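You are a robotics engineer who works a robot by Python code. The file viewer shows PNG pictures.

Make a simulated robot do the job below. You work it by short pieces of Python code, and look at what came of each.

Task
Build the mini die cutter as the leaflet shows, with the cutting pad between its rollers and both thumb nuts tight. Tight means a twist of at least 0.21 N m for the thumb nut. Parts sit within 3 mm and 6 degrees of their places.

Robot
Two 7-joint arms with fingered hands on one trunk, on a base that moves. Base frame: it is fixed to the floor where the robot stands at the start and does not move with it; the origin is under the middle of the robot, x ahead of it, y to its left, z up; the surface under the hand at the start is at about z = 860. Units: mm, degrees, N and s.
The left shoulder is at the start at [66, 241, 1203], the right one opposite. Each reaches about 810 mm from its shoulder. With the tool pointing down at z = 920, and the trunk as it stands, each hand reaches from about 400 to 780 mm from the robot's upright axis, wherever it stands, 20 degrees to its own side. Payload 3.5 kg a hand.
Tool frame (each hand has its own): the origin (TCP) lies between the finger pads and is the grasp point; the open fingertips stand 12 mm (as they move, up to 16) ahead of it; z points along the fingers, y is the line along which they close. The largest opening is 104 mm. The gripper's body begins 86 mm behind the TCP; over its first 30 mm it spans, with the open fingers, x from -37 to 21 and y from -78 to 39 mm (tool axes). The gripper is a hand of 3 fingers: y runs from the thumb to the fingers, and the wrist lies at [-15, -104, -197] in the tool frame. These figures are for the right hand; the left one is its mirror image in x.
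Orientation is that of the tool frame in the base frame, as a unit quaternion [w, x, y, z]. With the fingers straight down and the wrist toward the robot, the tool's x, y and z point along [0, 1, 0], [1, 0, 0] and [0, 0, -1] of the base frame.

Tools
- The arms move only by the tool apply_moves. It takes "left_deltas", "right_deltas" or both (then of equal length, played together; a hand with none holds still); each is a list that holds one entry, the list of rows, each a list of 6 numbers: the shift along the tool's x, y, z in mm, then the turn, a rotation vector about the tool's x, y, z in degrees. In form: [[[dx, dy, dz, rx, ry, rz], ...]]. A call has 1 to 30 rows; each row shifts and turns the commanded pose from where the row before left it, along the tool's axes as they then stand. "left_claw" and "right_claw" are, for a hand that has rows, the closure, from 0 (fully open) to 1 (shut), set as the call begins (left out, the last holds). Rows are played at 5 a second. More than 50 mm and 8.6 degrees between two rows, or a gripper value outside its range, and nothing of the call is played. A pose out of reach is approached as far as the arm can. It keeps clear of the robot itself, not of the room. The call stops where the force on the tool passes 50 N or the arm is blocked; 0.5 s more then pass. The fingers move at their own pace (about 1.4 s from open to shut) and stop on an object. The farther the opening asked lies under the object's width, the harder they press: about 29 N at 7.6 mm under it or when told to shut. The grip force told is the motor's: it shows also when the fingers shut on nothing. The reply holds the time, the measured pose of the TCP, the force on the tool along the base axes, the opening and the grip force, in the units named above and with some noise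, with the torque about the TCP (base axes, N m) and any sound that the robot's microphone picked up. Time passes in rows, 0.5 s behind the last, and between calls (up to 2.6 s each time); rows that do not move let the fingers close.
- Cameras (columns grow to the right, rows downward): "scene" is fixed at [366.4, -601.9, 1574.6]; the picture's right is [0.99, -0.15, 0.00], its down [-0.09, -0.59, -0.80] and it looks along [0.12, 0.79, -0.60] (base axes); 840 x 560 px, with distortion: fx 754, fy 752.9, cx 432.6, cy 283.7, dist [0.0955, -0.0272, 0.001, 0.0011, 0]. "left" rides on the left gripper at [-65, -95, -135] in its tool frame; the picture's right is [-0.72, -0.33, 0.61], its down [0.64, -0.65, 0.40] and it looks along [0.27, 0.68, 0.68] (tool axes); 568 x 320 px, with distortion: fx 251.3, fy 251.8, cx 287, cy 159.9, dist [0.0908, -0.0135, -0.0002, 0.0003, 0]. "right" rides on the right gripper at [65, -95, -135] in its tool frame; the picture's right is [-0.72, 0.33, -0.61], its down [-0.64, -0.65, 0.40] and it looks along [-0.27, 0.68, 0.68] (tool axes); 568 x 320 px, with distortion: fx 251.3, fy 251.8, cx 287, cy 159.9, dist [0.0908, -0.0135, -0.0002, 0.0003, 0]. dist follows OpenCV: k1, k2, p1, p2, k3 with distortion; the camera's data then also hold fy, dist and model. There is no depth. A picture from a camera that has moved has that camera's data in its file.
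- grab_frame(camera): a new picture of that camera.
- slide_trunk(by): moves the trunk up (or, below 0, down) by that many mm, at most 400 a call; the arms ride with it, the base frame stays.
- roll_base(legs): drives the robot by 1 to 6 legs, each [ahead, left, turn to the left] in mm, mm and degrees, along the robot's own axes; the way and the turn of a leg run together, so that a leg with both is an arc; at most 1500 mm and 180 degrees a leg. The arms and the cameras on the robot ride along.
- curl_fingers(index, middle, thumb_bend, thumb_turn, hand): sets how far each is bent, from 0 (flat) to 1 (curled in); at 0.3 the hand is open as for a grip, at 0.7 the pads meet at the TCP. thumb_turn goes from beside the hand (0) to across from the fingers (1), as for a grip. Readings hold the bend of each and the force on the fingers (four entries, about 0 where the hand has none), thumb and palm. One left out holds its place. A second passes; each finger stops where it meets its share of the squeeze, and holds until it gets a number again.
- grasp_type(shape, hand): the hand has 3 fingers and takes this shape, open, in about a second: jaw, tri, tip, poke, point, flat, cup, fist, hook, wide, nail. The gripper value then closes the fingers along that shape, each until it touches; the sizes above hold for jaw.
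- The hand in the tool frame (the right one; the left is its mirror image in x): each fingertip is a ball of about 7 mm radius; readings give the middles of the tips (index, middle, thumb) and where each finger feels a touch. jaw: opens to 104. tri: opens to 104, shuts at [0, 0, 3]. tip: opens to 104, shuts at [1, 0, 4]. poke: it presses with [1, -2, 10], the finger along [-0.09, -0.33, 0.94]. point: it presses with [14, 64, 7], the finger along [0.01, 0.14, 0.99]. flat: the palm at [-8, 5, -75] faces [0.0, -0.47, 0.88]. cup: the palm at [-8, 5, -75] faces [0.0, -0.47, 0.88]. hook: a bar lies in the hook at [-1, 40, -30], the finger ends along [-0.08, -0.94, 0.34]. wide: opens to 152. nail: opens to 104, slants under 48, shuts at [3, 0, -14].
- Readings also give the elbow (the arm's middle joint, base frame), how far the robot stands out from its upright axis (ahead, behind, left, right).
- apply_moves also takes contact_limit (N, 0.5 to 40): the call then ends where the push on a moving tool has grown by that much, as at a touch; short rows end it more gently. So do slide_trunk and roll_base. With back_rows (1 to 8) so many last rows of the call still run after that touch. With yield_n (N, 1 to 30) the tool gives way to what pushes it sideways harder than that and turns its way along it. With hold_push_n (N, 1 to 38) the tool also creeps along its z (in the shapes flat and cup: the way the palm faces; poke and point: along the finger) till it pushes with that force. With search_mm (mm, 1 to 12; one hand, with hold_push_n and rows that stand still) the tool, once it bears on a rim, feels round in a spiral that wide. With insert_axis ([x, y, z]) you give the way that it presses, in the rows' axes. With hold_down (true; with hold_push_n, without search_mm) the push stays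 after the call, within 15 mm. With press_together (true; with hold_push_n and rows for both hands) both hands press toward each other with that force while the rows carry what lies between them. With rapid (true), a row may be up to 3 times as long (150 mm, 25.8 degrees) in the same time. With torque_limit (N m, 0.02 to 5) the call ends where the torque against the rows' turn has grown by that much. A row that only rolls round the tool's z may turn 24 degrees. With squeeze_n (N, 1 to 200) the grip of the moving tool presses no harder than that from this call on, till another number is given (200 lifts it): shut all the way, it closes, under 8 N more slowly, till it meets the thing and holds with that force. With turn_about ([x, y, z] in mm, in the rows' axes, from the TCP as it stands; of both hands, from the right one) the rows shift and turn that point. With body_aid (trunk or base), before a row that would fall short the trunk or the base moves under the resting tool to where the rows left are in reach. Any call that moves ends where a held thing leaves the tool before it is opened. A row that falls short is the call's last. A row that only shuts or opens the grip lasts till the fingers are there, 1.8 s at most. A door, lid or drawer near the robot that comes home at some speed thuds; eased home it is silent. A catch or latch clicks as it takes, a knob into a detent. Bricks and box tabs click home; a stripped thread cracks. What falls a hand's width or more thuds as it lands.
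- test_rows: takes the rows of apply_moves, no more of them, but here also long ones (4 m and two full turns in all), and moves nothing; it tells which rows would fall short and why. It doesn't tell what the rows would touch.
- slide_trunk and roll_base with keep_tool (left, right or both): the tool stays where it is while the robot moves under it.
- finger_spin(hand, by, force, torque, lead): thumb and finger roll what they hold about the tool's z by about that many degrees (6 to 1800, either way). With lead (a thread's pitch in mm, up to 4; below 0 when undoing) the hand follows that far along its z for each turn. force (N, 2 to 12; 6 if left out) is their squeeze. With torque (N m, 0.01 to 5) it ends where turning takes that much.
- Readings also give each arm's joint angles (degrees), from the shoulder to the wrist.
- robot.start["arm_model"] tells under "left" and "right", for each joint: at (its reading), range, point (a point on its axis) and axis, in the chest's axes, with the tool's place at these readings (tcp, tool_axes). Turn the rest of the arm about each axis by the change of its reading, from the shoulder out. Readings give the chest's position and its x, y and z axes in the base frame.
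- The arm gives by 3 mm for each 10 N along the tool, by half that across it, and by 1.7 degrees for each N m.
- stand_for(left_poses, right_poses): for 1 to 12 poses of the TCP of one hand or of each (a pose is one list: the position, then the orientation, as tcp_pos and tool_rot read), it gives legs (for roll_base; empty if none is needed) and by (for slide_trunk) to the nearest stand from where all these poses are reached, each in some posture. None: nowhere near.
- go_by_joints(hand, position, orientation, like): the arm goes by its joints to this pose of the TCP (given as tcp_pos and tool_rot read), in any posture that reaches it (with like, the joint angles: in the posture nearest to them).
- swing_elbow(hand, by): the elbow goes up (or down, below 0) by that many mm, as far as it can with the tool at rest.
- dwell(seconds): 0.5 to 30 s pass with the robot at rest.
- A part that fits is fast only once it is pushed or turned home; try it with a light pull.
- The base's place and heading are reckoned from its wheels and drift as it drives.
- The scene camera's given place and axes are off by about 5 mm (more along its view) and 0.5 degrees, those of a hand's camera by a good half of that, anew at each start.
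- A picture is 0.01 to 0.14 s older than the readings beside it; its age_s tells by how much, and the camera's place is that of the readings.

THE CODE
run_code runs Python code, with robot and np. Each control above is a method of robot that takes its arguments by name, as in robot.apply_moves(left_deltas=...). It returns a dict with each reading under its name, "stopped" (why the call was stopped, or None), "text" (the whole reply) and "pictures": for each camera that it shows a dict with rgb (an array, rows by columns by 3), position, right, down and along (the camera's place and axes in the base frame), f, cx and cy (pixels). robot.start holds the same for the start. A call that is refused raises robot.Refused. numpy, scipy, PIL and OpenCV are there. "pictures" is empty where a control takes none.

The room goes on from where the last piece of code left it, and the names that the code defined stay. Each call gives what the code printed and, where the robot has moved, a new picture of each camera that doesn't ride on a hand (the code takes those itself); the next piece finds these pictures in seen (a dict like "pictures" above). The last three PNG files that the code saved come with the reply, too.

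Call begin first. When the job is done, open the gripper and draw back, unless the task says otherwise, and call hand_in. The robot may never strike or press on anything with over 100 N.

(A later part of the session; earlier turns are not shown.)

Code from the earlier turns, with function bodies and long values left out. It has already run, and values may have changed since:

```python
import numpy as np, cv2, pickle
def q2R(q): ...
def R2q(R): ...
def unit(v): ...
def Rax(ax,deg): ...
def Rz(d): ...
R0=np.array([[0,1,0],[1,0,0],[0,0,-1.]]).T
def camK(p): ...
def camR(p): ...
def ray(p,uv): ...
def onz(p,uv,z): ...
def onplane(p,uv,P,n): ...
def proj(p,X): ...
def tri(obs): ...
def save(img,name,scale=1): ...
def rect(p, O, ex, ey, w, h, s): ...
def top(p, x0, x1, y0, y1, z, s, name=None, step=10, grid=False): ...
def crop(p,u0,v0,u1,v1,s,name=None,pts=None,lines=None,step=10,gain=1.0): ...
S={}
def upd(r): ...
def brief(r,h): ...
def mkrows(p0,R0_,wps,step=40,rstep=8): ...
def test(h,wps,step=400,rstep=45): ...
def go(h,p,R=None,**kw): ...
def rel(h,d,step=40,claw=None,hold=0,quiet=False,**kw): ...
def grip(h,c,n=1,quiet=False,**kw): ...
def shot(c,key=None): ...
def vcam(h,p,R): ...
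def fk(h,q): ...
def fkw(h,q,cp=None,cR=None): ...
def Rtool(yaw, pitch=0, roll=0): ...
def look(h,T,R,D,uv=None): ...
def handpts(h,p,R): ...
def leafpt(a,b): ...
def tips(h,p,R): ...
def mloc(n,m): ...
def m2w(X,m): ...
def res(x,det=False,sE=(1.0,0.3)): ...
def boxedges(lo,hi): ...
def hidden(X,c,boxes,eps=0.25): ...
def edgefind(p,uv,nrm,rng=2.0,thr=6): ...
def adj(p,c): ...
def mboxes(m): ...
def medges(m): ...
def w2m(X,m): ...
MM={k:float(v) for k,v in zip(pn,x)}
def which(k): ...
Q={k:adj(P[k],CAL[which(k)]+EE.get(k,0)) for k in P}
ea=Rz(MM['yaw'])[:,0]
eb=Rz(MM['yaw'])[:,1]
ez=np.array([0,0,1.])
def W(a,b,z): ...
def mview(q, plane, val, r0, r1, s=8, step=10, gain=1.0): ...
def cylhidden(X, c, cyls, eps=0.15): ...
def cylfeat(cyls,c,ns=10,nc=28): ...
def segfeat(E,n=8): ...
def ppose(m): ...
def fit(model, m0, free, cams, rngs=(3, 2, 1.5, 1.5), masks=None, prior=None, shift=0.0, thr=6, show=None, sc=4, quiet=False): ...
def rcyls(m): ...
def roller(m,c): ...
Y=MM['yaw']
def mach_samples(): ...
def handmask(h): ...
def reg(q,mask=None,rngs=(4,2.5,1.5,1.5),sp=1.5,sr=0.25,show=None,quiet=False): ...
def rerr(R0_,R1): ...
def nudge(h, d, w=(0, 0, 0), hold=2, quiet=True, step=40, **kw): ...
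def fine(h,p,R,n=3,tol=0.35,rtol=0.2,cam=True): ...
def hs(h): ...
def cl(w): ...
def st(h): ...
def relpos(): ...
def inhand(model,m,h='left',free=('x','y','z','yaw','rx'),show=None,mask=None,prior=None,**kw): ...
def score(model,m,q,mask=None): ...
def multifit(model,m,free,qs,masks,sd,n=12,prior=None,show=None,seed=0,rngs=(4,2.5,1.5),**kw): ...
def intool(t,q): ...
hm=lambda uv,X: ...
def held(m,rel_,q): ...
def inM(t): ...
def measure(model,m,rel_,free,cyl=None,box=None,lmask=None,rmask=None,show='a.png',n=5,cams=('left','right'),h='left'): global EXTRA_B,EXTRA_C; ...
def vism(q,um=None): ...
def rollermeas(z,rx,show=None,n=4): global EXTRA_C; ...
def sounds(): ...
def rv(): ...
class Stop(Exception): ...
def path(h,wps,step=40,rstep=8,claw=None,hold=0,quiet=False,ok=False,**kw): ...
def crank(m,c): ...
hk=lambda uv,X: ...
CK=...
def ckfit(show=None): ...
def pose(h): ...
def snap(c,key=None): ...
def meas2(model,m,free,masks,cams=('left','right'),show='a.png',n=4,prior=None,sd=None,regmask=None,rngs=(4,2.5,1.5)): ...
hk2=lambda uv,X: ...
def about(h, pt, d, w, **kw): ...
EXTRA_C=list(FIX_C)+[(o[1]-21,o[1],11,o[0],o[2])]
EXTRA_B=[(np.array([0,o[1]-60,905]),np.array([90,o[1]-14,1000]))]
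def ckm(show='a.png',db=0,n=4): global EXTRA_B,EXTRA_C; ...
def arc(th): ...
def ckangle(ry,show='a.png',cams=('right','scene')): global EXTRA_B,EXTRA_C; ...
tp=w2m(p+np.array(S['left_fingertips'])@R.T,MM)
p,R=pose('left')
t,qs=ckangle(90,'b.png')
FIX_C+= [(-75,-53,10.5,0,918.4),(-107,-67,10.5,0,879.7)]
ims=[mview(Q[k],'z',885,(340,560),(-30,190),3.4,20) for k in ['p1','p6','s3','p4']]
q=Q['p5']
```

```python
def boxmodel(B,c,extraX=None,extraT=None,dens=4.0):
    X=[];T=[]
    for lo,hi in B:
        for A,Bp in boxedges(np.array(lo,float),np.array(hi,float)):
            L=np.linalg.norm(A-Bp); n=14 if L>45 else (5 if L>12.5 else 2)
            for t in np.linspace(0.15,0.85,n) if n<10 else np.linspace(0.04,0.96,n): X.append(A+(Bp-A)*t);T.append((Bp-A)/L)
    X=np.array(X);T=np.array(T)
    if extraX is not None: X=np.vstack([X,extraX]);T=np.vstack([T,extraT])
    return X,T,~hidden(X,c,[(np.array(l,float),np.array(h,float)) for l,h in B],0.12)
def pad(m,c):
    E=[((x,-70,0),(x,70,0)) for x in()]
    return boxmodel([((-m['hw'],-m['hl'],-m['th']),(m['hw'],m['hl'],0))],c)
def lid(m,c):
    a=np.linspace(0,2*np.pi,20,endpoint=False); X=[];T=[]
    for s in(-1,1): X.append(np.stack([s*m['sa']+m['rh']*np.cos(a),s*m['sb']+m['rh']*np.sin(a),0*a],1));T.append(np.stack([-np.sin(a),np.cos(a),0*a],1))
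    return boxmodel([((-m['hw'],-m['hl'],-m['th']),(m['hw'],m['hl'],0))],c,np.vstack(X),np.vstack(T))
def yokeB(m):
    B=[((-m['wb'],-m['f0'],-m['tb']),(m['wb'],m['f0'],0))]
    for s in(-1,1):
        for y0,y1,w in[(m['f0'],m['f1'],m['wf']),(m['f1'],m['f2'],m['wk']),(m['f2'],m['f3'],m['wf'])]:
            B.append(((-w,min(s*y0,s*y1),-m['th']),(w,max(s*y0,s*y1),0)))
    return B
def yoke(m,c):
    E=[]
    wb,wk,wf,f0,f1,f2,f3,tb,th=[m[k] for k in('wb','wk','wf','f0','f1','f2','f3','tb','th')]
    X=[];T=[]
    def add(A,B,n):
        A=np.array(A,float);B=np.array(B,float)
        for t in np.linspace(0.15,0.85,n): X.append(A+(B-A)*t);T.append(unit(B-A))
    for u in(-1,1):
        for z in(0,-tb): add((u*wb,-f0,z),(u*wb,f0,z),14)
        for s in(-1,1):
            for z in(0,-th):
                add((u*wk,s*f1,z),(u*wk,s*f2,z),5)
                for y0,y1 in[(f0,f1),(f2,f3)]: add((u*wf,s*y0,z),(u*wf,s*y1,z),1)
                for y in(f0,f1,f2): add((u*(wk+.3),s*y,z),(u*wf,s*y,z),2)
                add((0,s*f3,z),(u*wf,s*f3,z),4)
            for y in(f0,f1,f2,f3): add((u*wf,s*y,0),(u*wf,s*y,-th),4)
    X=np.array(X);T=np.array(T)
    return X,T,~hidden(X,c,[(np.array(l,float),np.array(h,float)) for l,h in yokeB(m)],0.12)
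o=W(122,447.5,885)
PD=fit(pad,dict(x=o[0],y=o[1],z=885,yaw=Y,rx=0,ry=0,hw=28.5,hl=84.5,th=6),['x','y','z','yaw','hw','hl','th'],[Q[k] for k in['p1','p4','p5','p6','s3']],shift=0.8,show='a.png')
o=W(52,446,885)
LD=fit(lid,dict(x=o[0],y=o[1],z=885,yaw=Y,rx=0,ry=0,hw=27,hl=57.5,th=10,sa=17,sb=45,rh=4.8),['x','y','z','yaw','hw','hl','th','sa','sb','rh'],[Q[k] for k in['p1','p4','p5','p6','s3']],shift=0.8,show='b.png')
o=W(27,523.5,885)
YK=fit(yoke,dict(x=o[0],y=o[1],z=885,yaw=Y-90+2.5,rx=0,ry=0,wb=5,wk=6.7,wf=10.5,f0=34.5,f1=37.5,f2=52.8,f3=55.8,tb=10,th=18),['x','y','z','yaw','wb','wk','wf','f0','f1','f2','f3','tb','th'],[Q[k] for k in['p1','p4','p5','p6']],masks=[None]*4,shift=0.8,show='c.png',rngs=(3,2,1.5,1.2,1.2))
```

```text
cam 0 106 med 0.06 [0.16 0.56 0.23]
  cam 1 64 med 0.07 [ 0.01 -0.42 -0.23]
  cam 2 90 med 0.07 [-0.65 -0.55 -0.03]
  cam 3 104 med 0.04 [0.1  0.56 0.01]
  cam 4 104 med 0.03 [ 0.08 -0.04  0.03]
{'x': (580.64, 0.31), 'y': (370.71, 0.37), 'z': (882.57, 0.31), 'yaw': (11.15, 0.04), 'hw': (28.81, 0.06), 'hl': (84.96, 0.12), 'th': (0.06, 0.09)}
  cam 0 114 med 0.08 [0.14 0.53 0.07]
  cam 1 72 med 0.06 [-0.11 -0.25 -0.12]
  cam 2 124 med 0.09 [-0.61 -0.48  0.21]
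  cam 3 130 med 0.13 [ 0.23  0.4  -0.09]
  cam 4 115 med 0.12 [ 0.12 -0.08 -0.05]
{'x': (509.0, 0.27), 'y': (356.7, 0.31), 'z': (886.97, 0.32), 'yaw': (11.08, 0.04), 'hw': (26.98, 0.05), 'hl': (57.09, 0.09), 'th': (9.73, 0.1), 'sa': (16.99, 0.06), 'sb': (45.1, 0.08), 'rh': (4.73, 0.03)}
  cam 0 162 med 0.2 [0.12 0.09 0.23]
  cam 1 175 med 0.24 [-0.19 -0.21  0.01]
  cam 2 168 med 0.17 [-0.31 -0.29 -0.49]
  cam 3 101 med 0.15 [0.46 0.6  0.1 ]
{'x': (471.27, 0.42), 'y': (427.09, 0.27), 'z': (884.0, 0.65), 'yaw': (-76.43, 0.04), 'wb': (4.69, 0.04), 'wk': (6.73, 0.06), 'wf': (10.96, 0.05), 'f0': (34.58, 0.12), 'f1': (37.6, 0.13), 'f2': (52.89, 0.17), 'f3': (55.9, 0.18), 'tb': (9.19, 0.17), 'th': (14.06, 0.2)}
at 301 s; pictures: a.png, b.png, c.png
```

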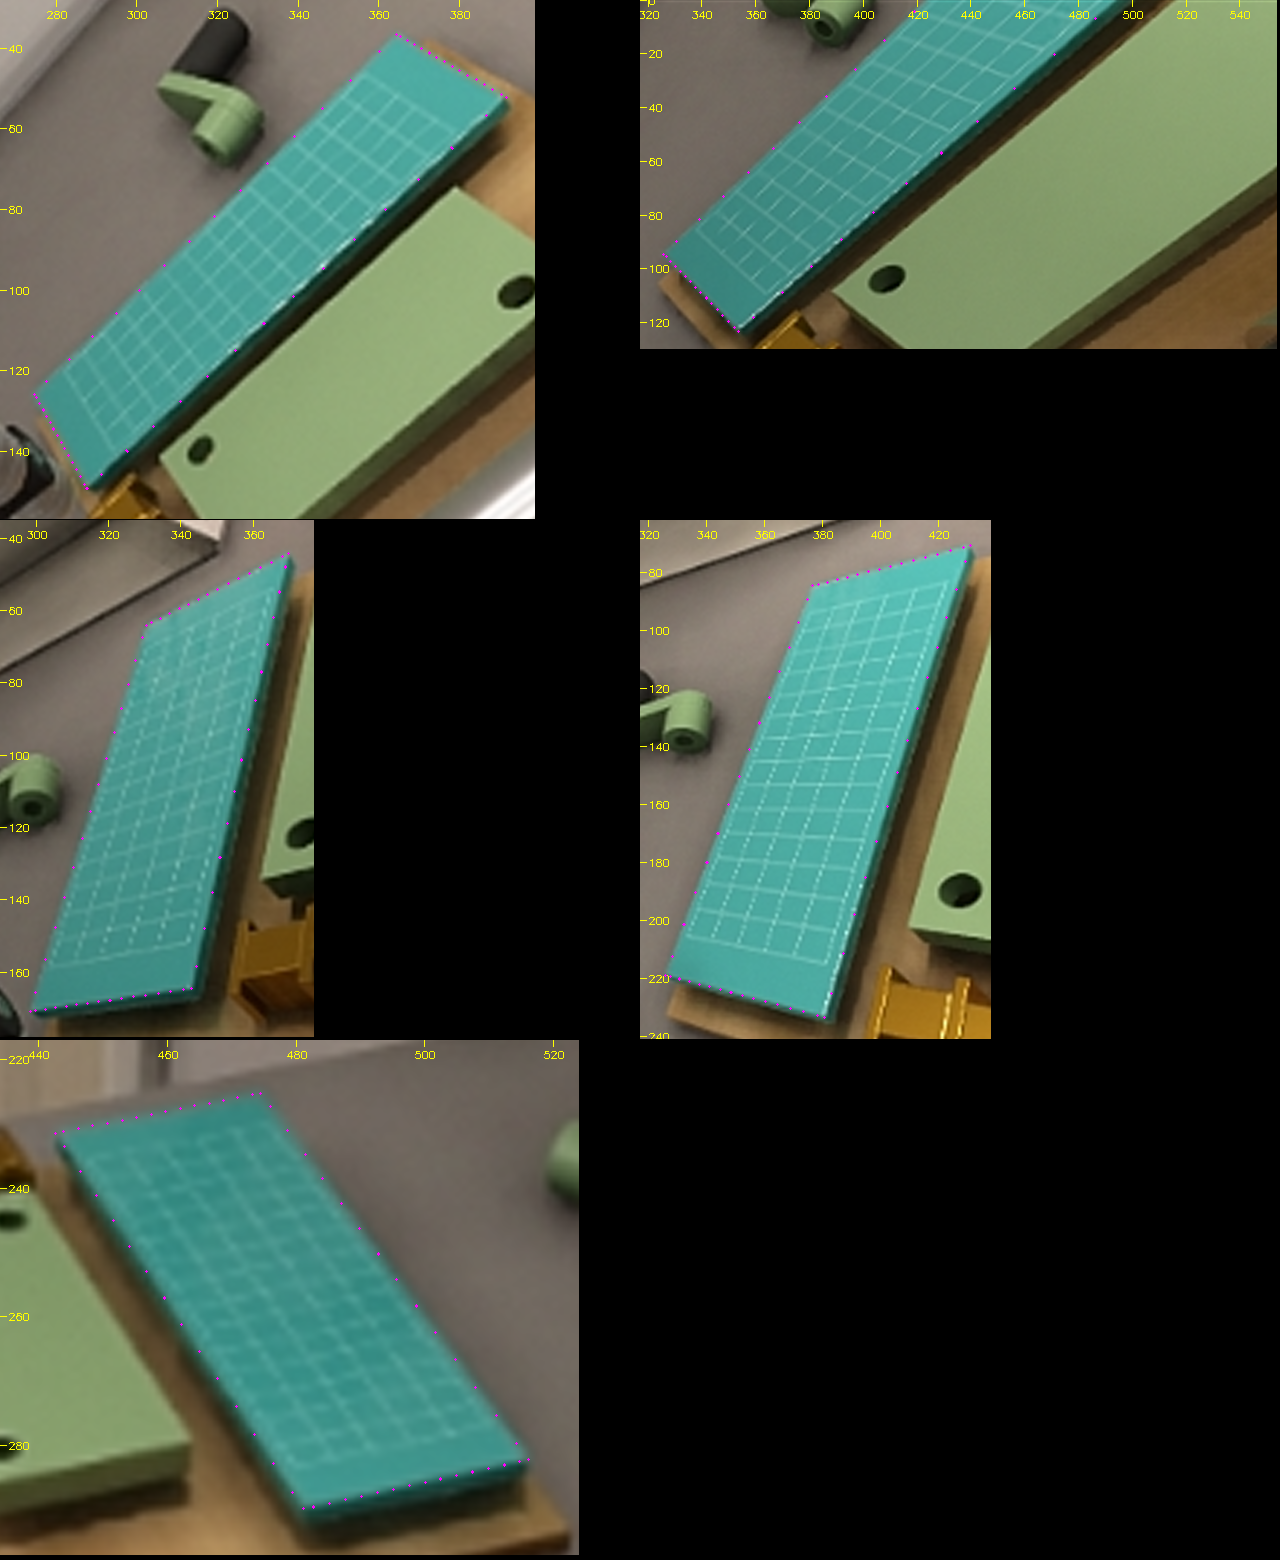

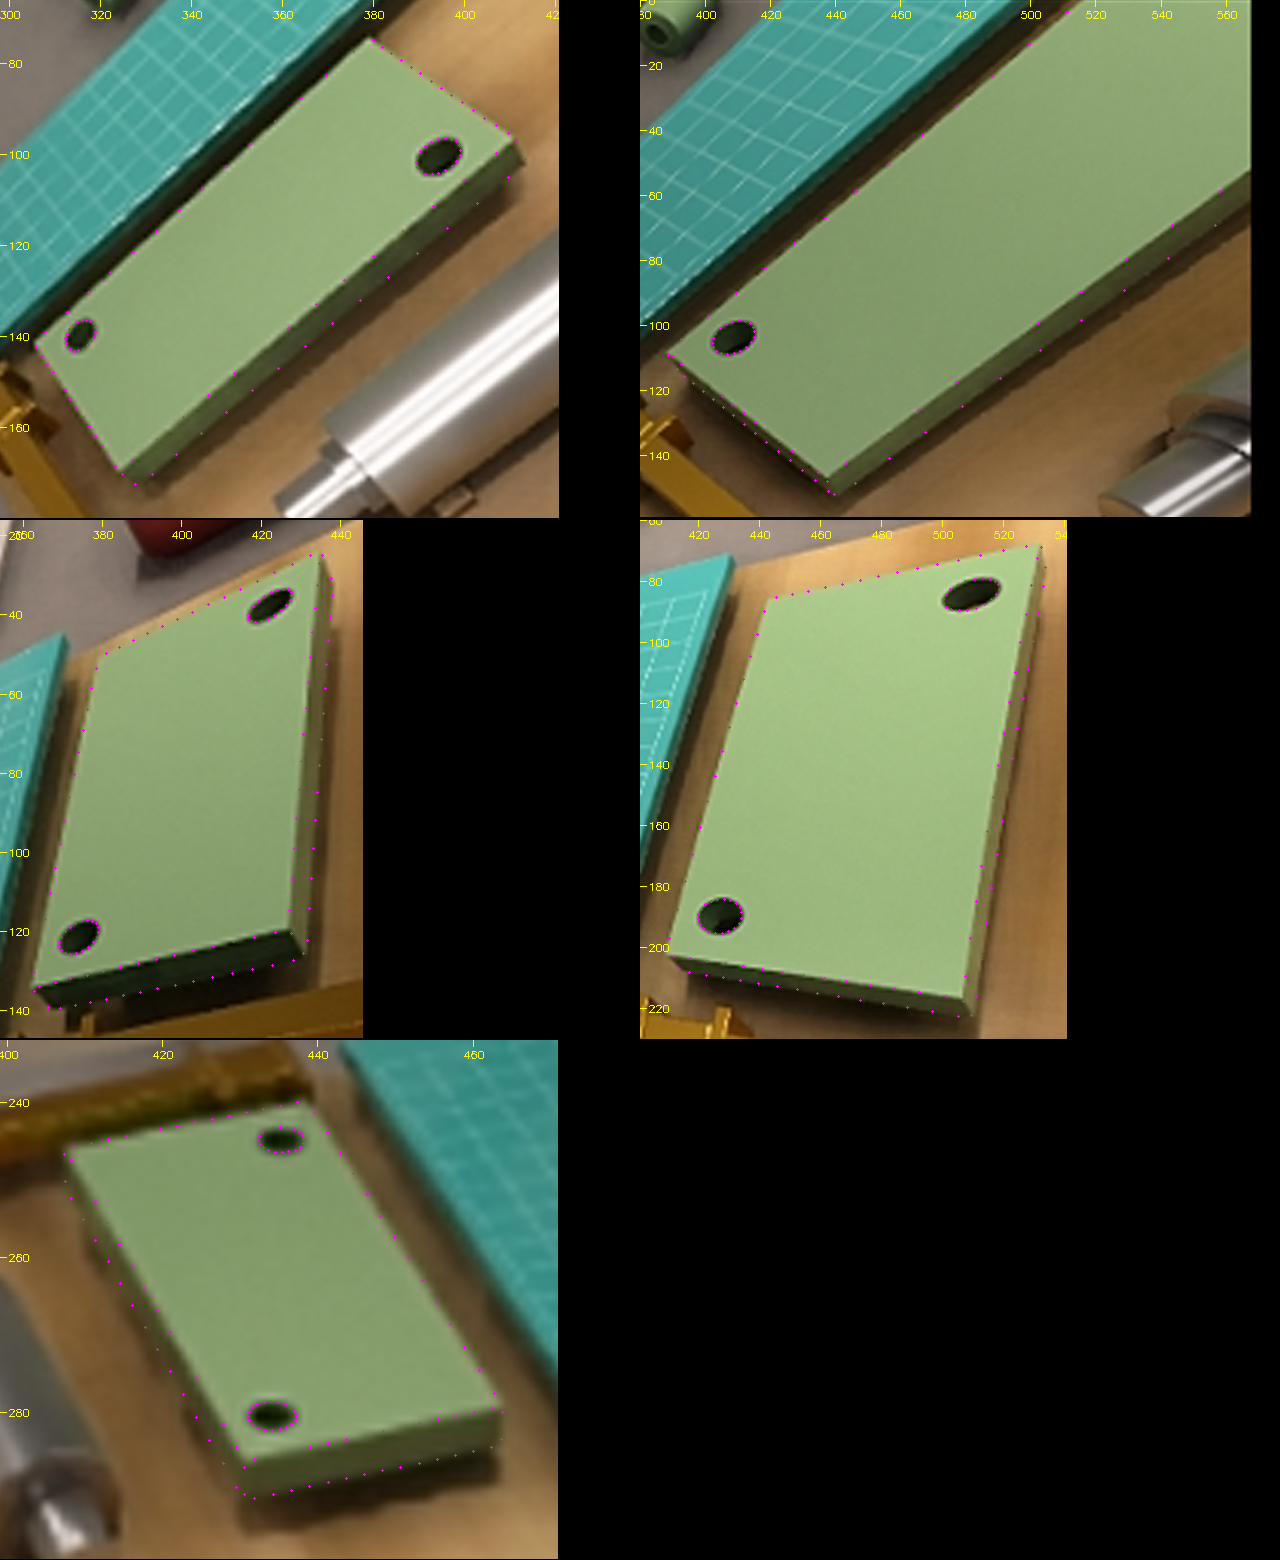

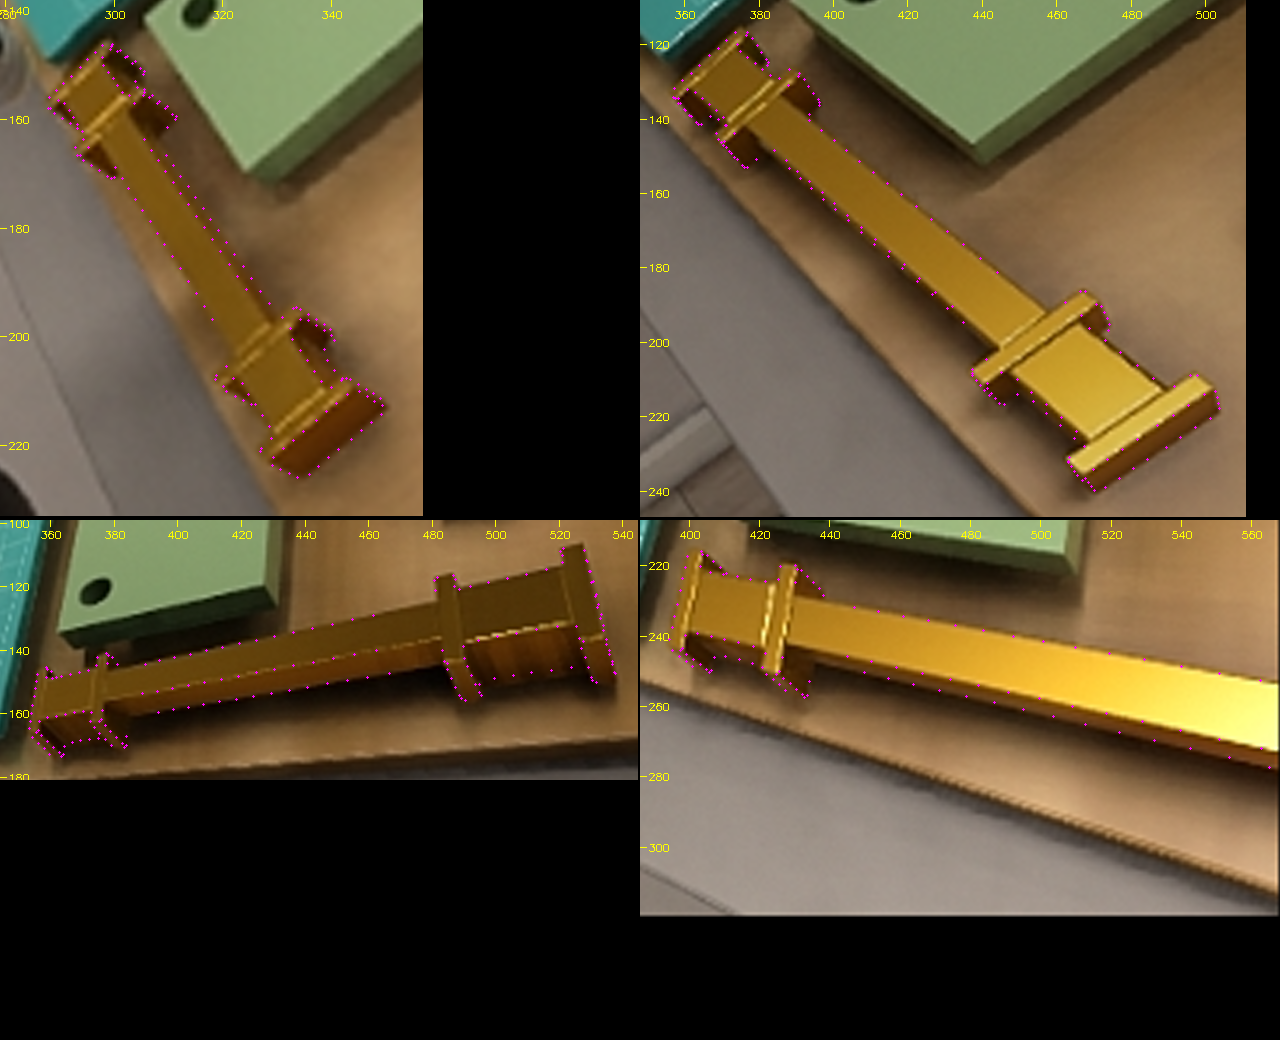

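```python
PD.update(th=5.8,hw=28.9,hl=85,z=882.7)
o,Rp=ppose(PD); pg=o+Rp@[0,-71.5,0.6]; R=Rtool(PD['yaw']); print(pg,w2m(pg,MM))
wp=[(W(0,0,1070),R),((560,200,1050),R),(pg+[0,0,90],R),(pg+[0,0,40],R)]
r=test('left',wp+[(pg,R),(pg+[0,0,120],R),((480,200,1050),Rtool(-35)),(W(-71.5,60,1050),Rtool(Y-90)),(W(-71.5,0,1050),Rtool(Y-90)),(W(-71.5,0,939),Rtool(Y-90))])
assert 'every row' in r['text']
path('left',wp,claw=cl(70),hold=3); hs('left')
q=snap('left'); hp_=lambda uv,X:(uv[:,0]>345)|((uv[:,0]>300)&(uv[:,1]>185)&(uv[:,1]<245))
t=fit(pad,PD,['x','y','z','yaw'],[q],masks=[hp_],prior=dict(z=1,yaw=0.5),rngs=(3,2,1.5),show='a.png'); save(q['rgb'],'b.png',2)
o,Rp=ppose(t); d=o+Rp@[0,-71.5,0.6]-q['tcp']; w=rerr(q['R'],Rtool(t['yaw'])); print(d,w)
```

```text
[594.47 300.56 883.3 ] [123.95 375.46 883.3 ]
every row is in reach
left fingertips at the last pose, as now bent (base frame): [[474.0, -128.0, 936.0], [491.0, -125.0, 936.0], [471.0, -81.0, 937.0]]
left t 305.1 stop: None pos [593.3 303.9 928.1] y [0.981, 0.191, -0.005] z [-0.006, 0.002, -1.0] F [0.7, 0.5, 0.4] T [0.01, 0.0, -0.02] open 68.9 gf 0.0
   > left joints allow a turn about the tool's z of: [80.0, -120.0]
  tips [[-5.9, 42.2, 3.9], [10.6, 41.4, 2.9], [0.3, -43.1, 2.6]] ff [0.0, 0.0, 0.1, 0.1, 0.1, 0.0] open 68.9 gf 0.0 F [0.7, 0.5, 0.4] T [0.01, 0.0, -0.02] q [87.7, 71.0, -91.1, 88.7, 64.1, -49.0, 39.6]
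  cam 0 35 med 0.72 []
{'x': (579.29, 0.75), 'y': (372.06, 0.43), 'z': (881.57, 1.05), 'yaw': (12.37, 0.37)}
[  0.48   0.95 -45.27] [-0.04 -0.38  1.28]
at 305 s; pictures: scene, a.png, b.png
```

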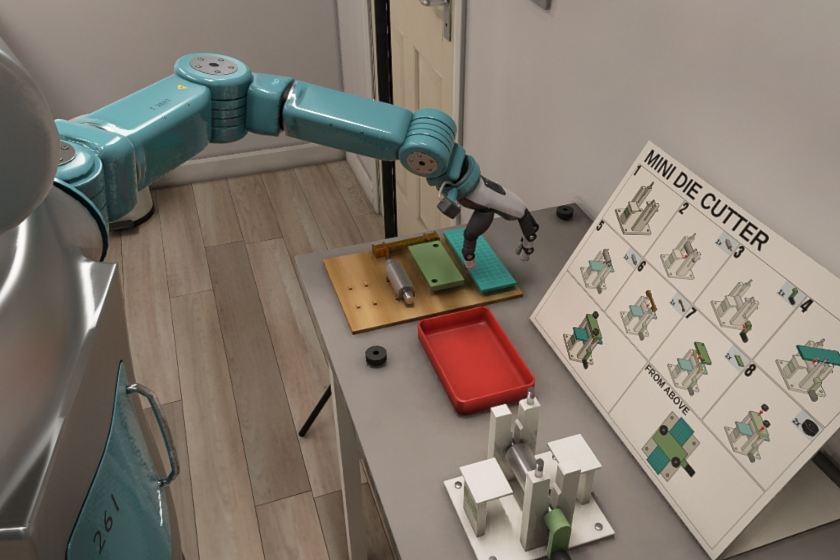

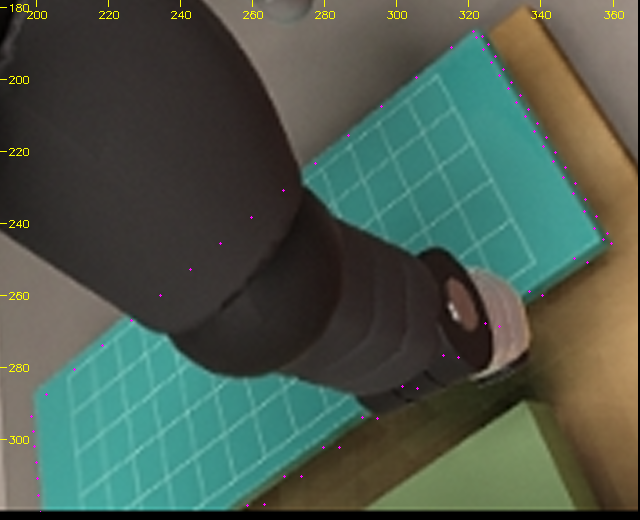

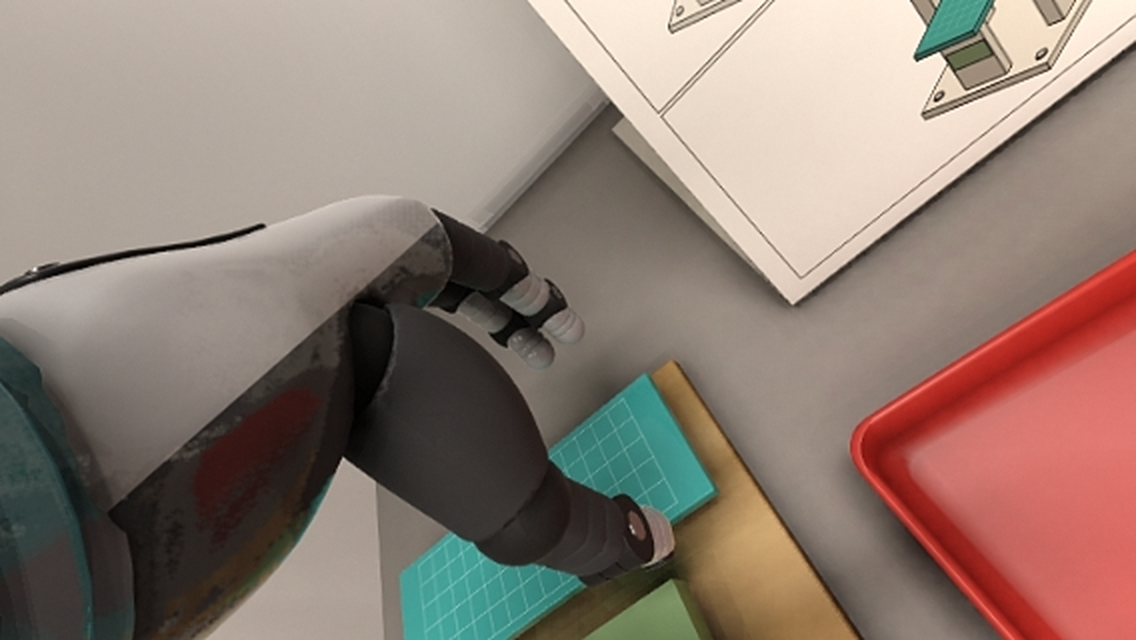

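```python
def padtop(m,c):
    hw,hl=m['hw'],m['hl']; X=[];T=[]
    for s in(-1,1):
        for y in np.linspace(-hl+3,hl-3,50): X.append([s*hw,y,0]);T.append([0,1,0])
        for x in np.linspace(-hw+3,hw-3,20): X.append([x,s*hl,0]);T.append([1,0,0])
    return np.array(X,float),np.array(T,float),np.ones(len(X),bool)
def colmask(q,test_,r=3):
    im=q['rgb'].astype(float); M=cv2.dilate(test_(im[...,0],im[...,1],im[...,2]).astype(np.uint8),np.ones((2*r+1,2*r+1),np.uint8))
    def f(uv,X):
        u=np.clip(np.round(uv[:,0]).astype(int),0,M.shape[1]-1);v=np.clip(np.round(uv[:,1]).astype(int),0,M.shape[0]-1); return M[v,u]>0
    return f
teal=lambda R_,G_,B_:(G_>R_*1.4)&(B_>R_*1.3)&(G_>45)
PD.update(hw=28.8,z=882.6)
def padfit(show='a.png'):
    q=snap('left'); t=fit(padtop,PD,['x','y','z','yaw'],[q],masks=[colmask(q,teal)],prior=dict(z=1,yaw=1),rngs=(4,3,2,1.5),show=show)
    o,Rp=ppose(t); d=o+Rp@[0,-71.5,0.7]-q['tcp']; w=rerr(q['R'],Rtool(t['yaw'])); s=score(padtop,t,q,colmask(q,teal)); print(round(s,2),d,w); return s,d,w,q
s,d,w,q=padfit(); assert s>0.5
nudge('left',[d[0],d[1],-22],w,step=6,contact_limit=3,hold=3)
s,d,w,q=padfit('b.png')
```

```text
cam 0 75 med 0.07 []
{'x': (580.9, 0.11), 'y': (371.72, 0.12), 'z': (881.59, 0.21), 'yaw': (11.14, 0.06)}
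0.66 [  0.58   0.3  -45.15] [-0.05 -0.38  0.05]
  cam 0 74 med 0.05 []
{'x': (581.11, 0.1), 'y': (372.54, 0.12), 'z': (882.53, 0.17), 'yaw': (11.0, 0.07)}
0.65 [ -1.27   1.35 -21.37] [-0.1   0.17 -0.1 ]
at 307 s; pictures: scene, a.png, b.png
```

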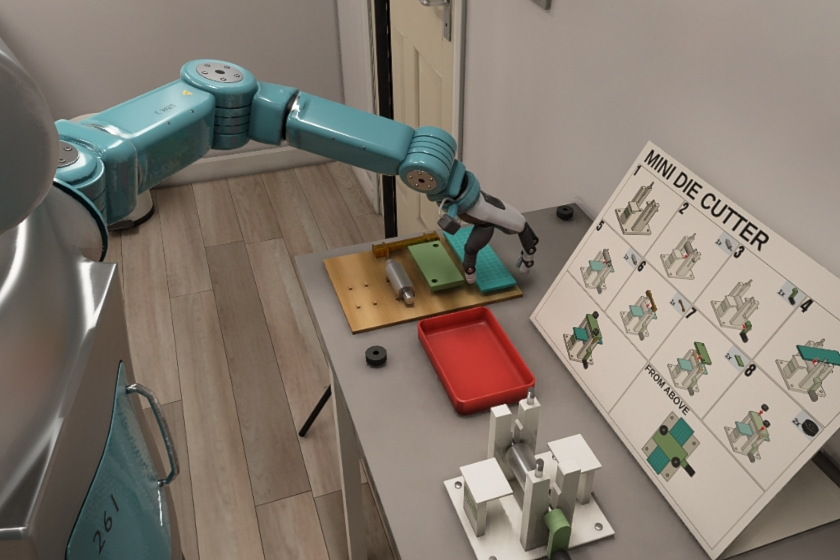

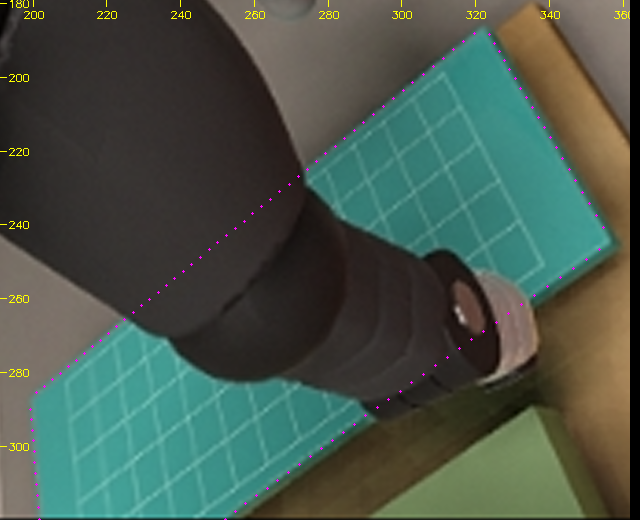

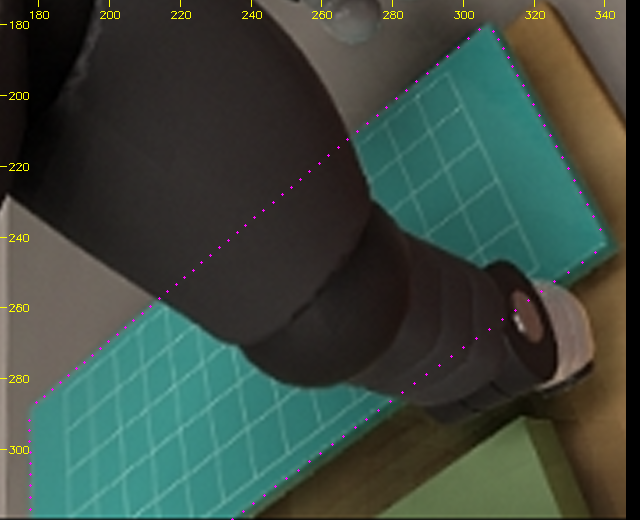

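```python
nudge('left',[d[0],d[1]-0.6,0])
r=nudge('left',[0,0,d[2]],step=2,contact_limit=2.5,hold=3,quiet=False); hs('left')
s,d,w,q=padfit('a.png'); assert s>0.4 and abs(d[2])<2.5
if abs(d[2])>0.6: nudge('left',[0,0,d[2]],step=1,contact_limit=2.5)
grip('left',1.0,n=1,squeeze_n=22); upd(robot.dwell(seconds=2)); hs('left'); print(S.get('left_touch'))
nudge('left',[0,0,8],step=1.5,hold=5,quiet=False); hs('left'); print(S.get('left_touch'))
q=snap('left'); m=dict(PD); m['x'],m['y'],m['z']=q['tcp']+q['R']@[71.5,0,0.7]
t=multifit(padtop,m,['x','y','z','yaw','rx','ry'],[q],[colmask(q,teal)],dict(x=1,y=1,z=3,yaw=2,rx=2,ry=2),n=8,prior=dict(x=3,y=3,z=5,yaw=5,rx=5,ry=5),show='b.png'); HP=intool(t,q)
qs_=snap('scene'); crop(qs_,420,200,560,310,7,'c.png')
```

```text
left t 310.4 stop: None pos [594.4 301.7 881.9] y [0.981, 0.193, 0.004] z [0.004, 0.002, -1.0] F [-0.4, -0.8, 0.9] T [0.02, -0.04, -0.03] open 68.9 gf 0.0
   > left joints allow a turn about the tool's z of: [20.0, -120.0]
  tips [[-5.9, 42.2, 3.9], [10.6, 41.4, 2.9], [0.3, -43.1, 2.6]] ff [0.0, 0.0, 0.0, 0.1, 0.1, 0.1] open 68.9 gf 0.0 F [-0.4, -0.8, 0.9] T [0.02, -0.04, -0.03] q [82.0, 69.0, -92.1, 85.9, 59.9, -42.5, 43.1]
  cam 0 70 med 0.08 []
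{'x': (580.56, 0.21), 'y': (370.68, 0.19), 'z': (882.94, 0.35), 'yaw': (11.13, 0.08)}
0.62 [-0.32  0.34  0.98] [-0.07  0.18  0.08]
left t 312.8 stop: None pos [595.8 303.6 882.9] y [0.981, 0.193, 0.004] z [0.004, 0.002, -1.0] F [0.1, -0.9, 0.8] T [0.0, 0.0, -0.02] open 49.5 gf 22.1
   > left joints allow a turn about the tool's z of: [70.0, -120.0]
  tips [[-6.1, 33.7, 4.1], [11.6, 32.9, 4.0], [0.4, -34.6, 2.9]] ff [13.1, 8.0, 0.1, 0.1, 21.1, 0.1] open 49.6 gf 22.2 F [-0.1, 0.0, 0.3] T [-0.01, 0.01, 0.01] q [82.1, 69.1, -92.0, 86.0, 60.0, -42.7, 43.1]
[[-6.3, 29.4, 4.1], [10.7, 28.9, 4.2], [0.0, -29.3, 3.1]]
left t 317.0 stop: None pos [593.6 303.9 891.8] y [0.981, 0.193, 0.004] z [0.004, 0.002, -1.0] F [-0.5, 0.0, -0.8] T [-0.04, -0.02, 0.0] open 49.4 gf 21.7
   > left joints allow a turn about the tool's z of: [70.0, -120.0]
  tips [[-6.1, 33.7, 4.1], [11.6, 32.9, 4.0], [0.4, -34.6, 2.9]] ff [13.2, 7.8, 0.0, 0.0, 21.0, 0.0] open 49.4 gf 21.7 F [-0.5, 0.0, -0.8] T [-0.04, -0.02, 0.0] q [82.8, 69.6, -91.5, 86.7, 60.7, -43.7, 42.4]
[[-6.1, 29.1, 4.2], [11.0, 29.1, 3.9], [-0.6, -29.1, 3.0]]
score 0.64
  cam 0 73 med 0.05 []
{'x': (576.9, 0.24), 'y': (368.3, 0.34), 'z': (888.88, 0.49), 'yaw': (10.46, 0.11), 'rx': (-4.33, 0.14), 'ry': (-1.52, 0.32)}
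in tool [68.17 -3.66  2.98] rot [-4.35 -1.34 -0.71]
at 317 s; pictures: scene, a.png, b.png, c.png
```

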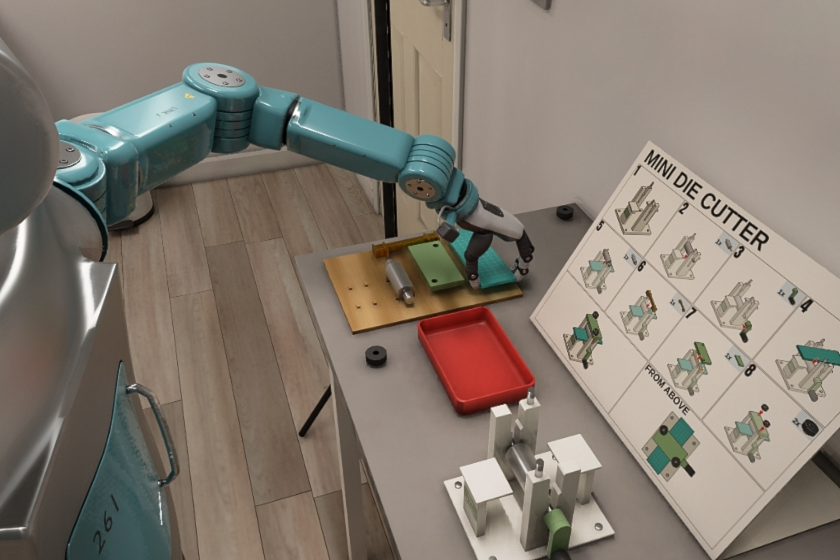

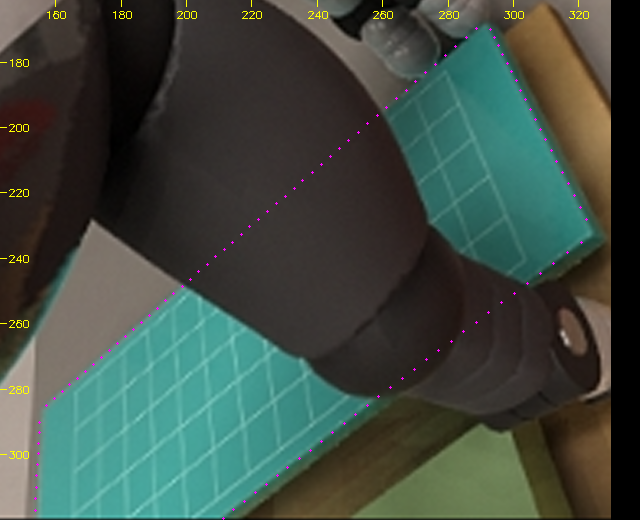

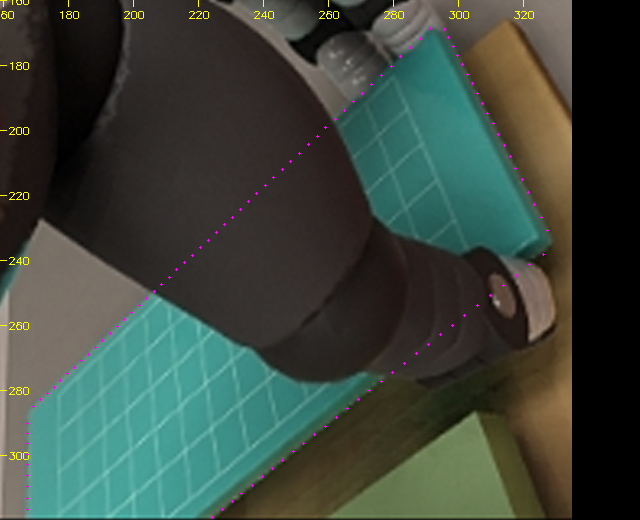

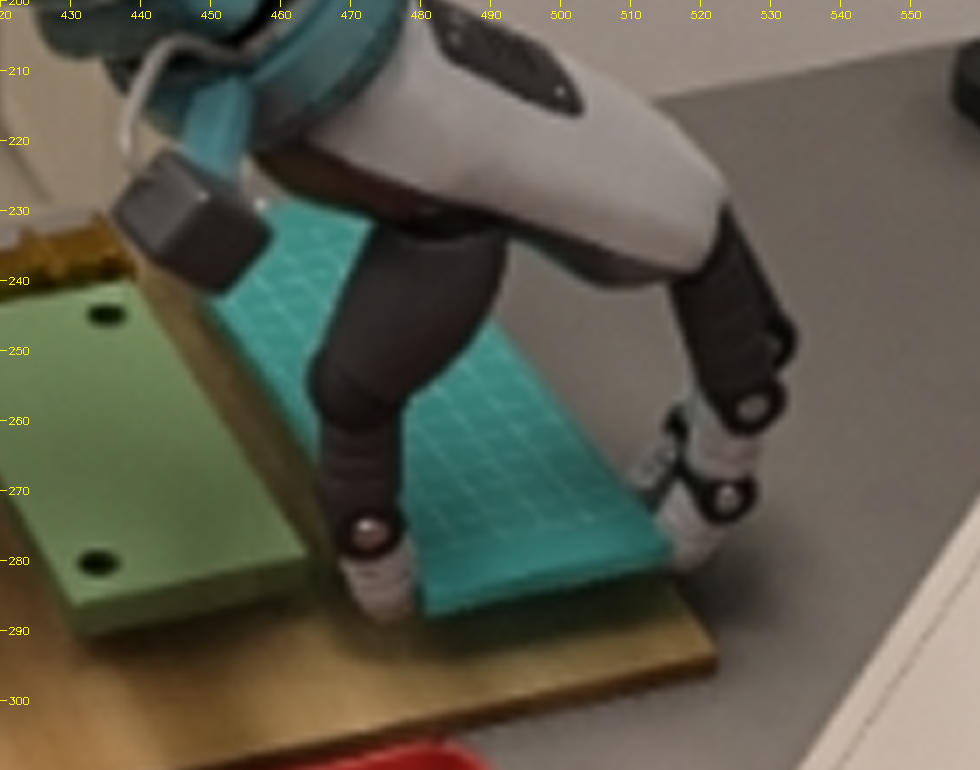

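```python
def padhand(show='b.png',rx=-4,n=8):
    q=snap('left'); m=dict(PD,rx=rx,yaw=np.degrees(np.arctan2(q['R'][1,1],q['R'][0,1]))); m['x'],m['y'],m['z']=q['tcp']+q['R']@[71,-1,0.7-71*np.radians(rx)]
    t=multifit(padtop,m,['x','y','z','yaw','rx','ry'],[q],[colmask(q,teal)],dict(x=1,y=1,z=3,yaw=2,rx=2,ry=1),n=n,prior=dict(x=3,y=3,z=5,yaw=5,rx=5,ry=2),show=show); return intool(t,q),t,q
grip('left',1.0,n=3,squeeze_n=200,quiet=True)
nudge('left',[0,0,12],step=1.5,hold=5,quiet=False); hs('left'); print(S.get('left_touch'))
HP,t,q=padhand(rx=-6)
qs_=snap('scene'); crop(qs_,420,200,560,310,7,'c.png')
```

```text
left t 320.4 stop: None pos [592.9 303.  903.5] y [0.981, 0.193, 0.004] z [0.004, -0.001, -1.0] F [-0.4, -0.2, -0.5] T [-0.06, -0.02, 0.03] open 46.2 gf 29.1
   > left joints allow a turn about the tool's z of: [70.0, -120.0]
  tips [[-6.1, 33.7, 4.1], [10.4, 34.2, 3.6], [-1.7, -33.5, 2.9]] ff [18.3, 10.3, 0.0, 0.0, 28.6, 0.0] open 46.2 gf 29.1 F [-0.4, -0.2, -0.5] T [-0.06, -0.02, 0.03] q [83.9, 70.2, -90.7, 87.5, 61.6, -45.4, 41.5]
[[-5.7, 29.6, 3.9], [11.2, 29.5, 4.0], [-1.0, -28.9, 2.7]]
score 0.67
  cam 0 68 med 0.06 []
{'x': (578.85, 0.34), 'y': (368.94, 0.42), 'z': (897.75, 0.64), 'yaw': (12.29, 0.13), 'rx': (-4.87, 0.16), 'ry': (1.82, 0.36)}
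in tool [68.96 -2.62  5.3 ] rot [-4.69  1.89  1.12]
at 320 s; pictures: scene, b.png, c.png
```

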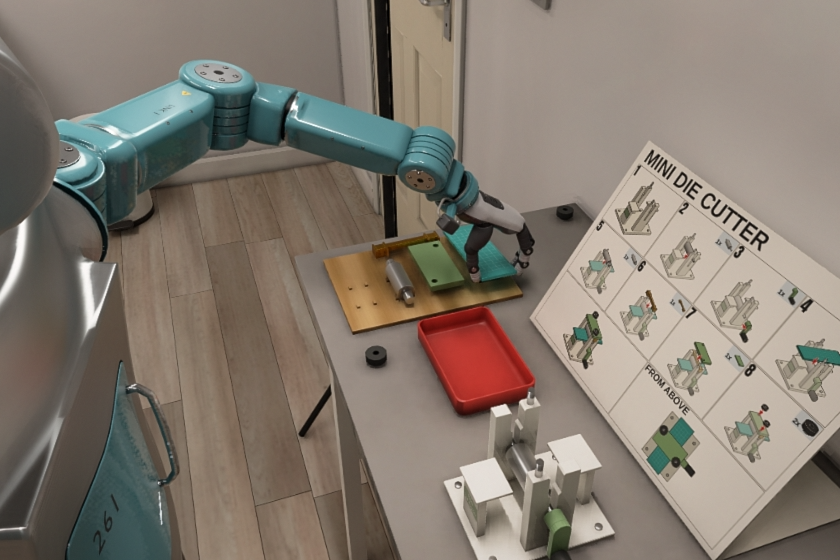

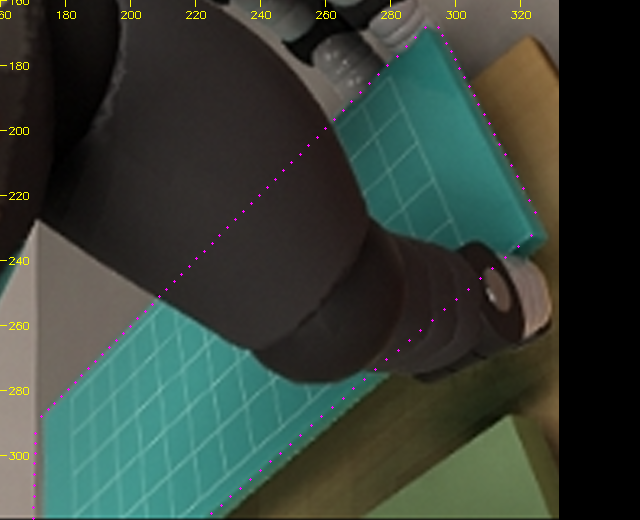

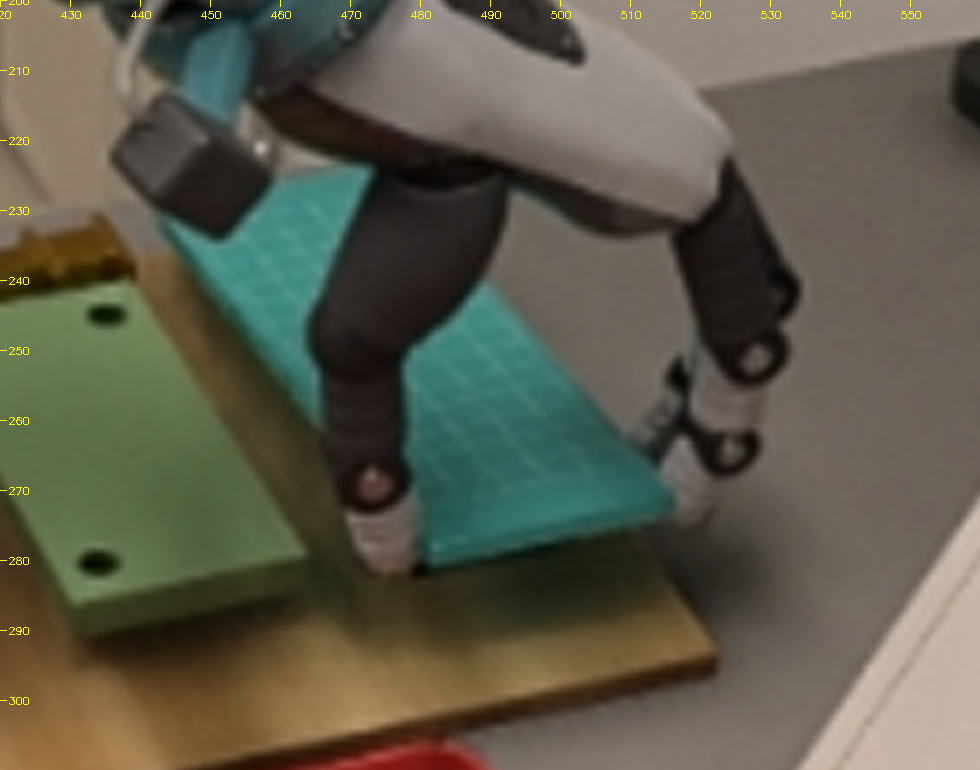

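```python
def edgepos(q):
    im=q['rgb'].astype(float); m=teal(im[...,0],im[...,1],im[...,2]); g=(im[...,1]-im[...,0])
    row=g[300:312,155:200].mean(0); k=np.argmax(np.diff(row)); w_=np.diff(row)[k-2:k+3].clip(0); return 155+k+0.5+(w_@np.arange(-2,3))/w_.sum()
print(edgepos(snap('left')))
for i in range(3):
    upd(robot.dwell(seconds=2)); print(edgepos(snap('left')),S['left_opening'],S['left_ft_torque'])
```

```text
173.47137901127493
173.46489648964896 46.2 [-0.04, 0.02, 0.0]
173.49055712936732 46.2 [-0.06, 0.02, -0.02]
174.151051625239 46.1 [-0.04, -0.02, 0.01]
at 326 s; pictures: scene
```

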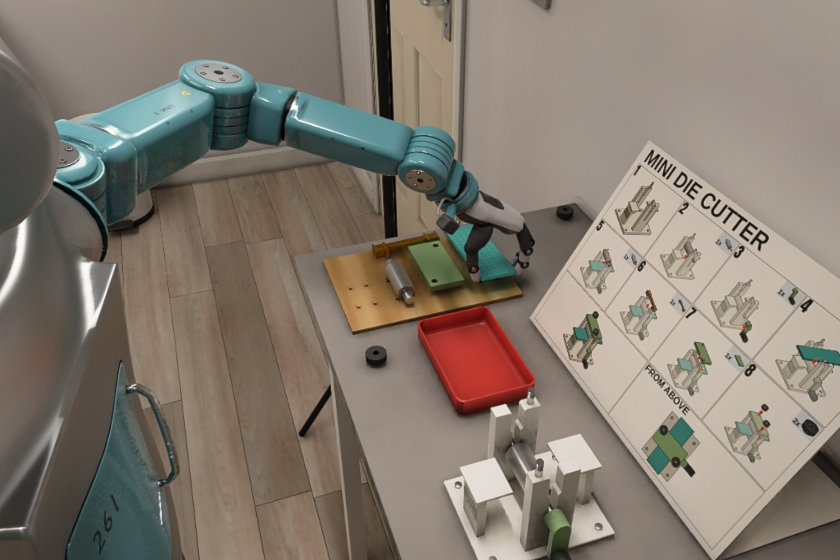

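```python
p,R=pose('left')
def Rlev(yaw,k=5.0): return Rz(yaw)@Rax([1,0,0],k)@R0
wp=[(p+[0,0,25],Rlev(Y,2)),(p+[-20,0,100],Rlev(Y)),((500,220,1045),Rlev(-30)),(W(-71,100,1045),Rlev(Y-90)),(W(-71,0,1040),Rlev(Y-90))]
r=test('left',wp+[(W(-71,0,939),Rlev(Y-90))]); assert 'every row' in r['text']
path('left',wp,step=12,rstep=3,hold=3); hs('left'); print(S.get('left_touch'))
ql=snap('left'); save(ql['rgb'],'a.png',2); save(snap('right')['rgb'],'b.png',2)
```

```text
every row is in reach
left fingertips at the last pose, as now bent (base frame): [[479.0, -138.0, 933.0], [495.0, -136.0, 934.0], [472.0, -72.0, 935.0]]
left t 338.4 stop: None pos [ 477.4 -105.1 1038.7] y [0.197, -0.98, -0.003] z [0.084, 0.02, -0.996] F [0.3, 0.1, -0.3] T [0.0, 0.02, 0.03] open 46.1 gf 28.8
   > left joints allow a turn about the tool's z of: [170.0, -200.0]
  tips [[-6.1, 33.7, 4.1], [9.9, 34.2, 3.8], [-0.8, -33.0, 2.9]] ff [17.9, 10.4, 0.0, 0.1, 28.2, 0.0] open 46.1 gf 28.8 F [0.3, 0.1, -0.3] T [0.0, 0.02, 0.03] q [95.0, 39.9, -81.4, 112.6, 90.7, -60.2, -7.4]
[[-5.3, 29.2, 4.1], [9.9, 29.2, 3.6], [-0.8, -28.9, 2.6]]
at 338 s; pictures: scene, a.png, b.png
```

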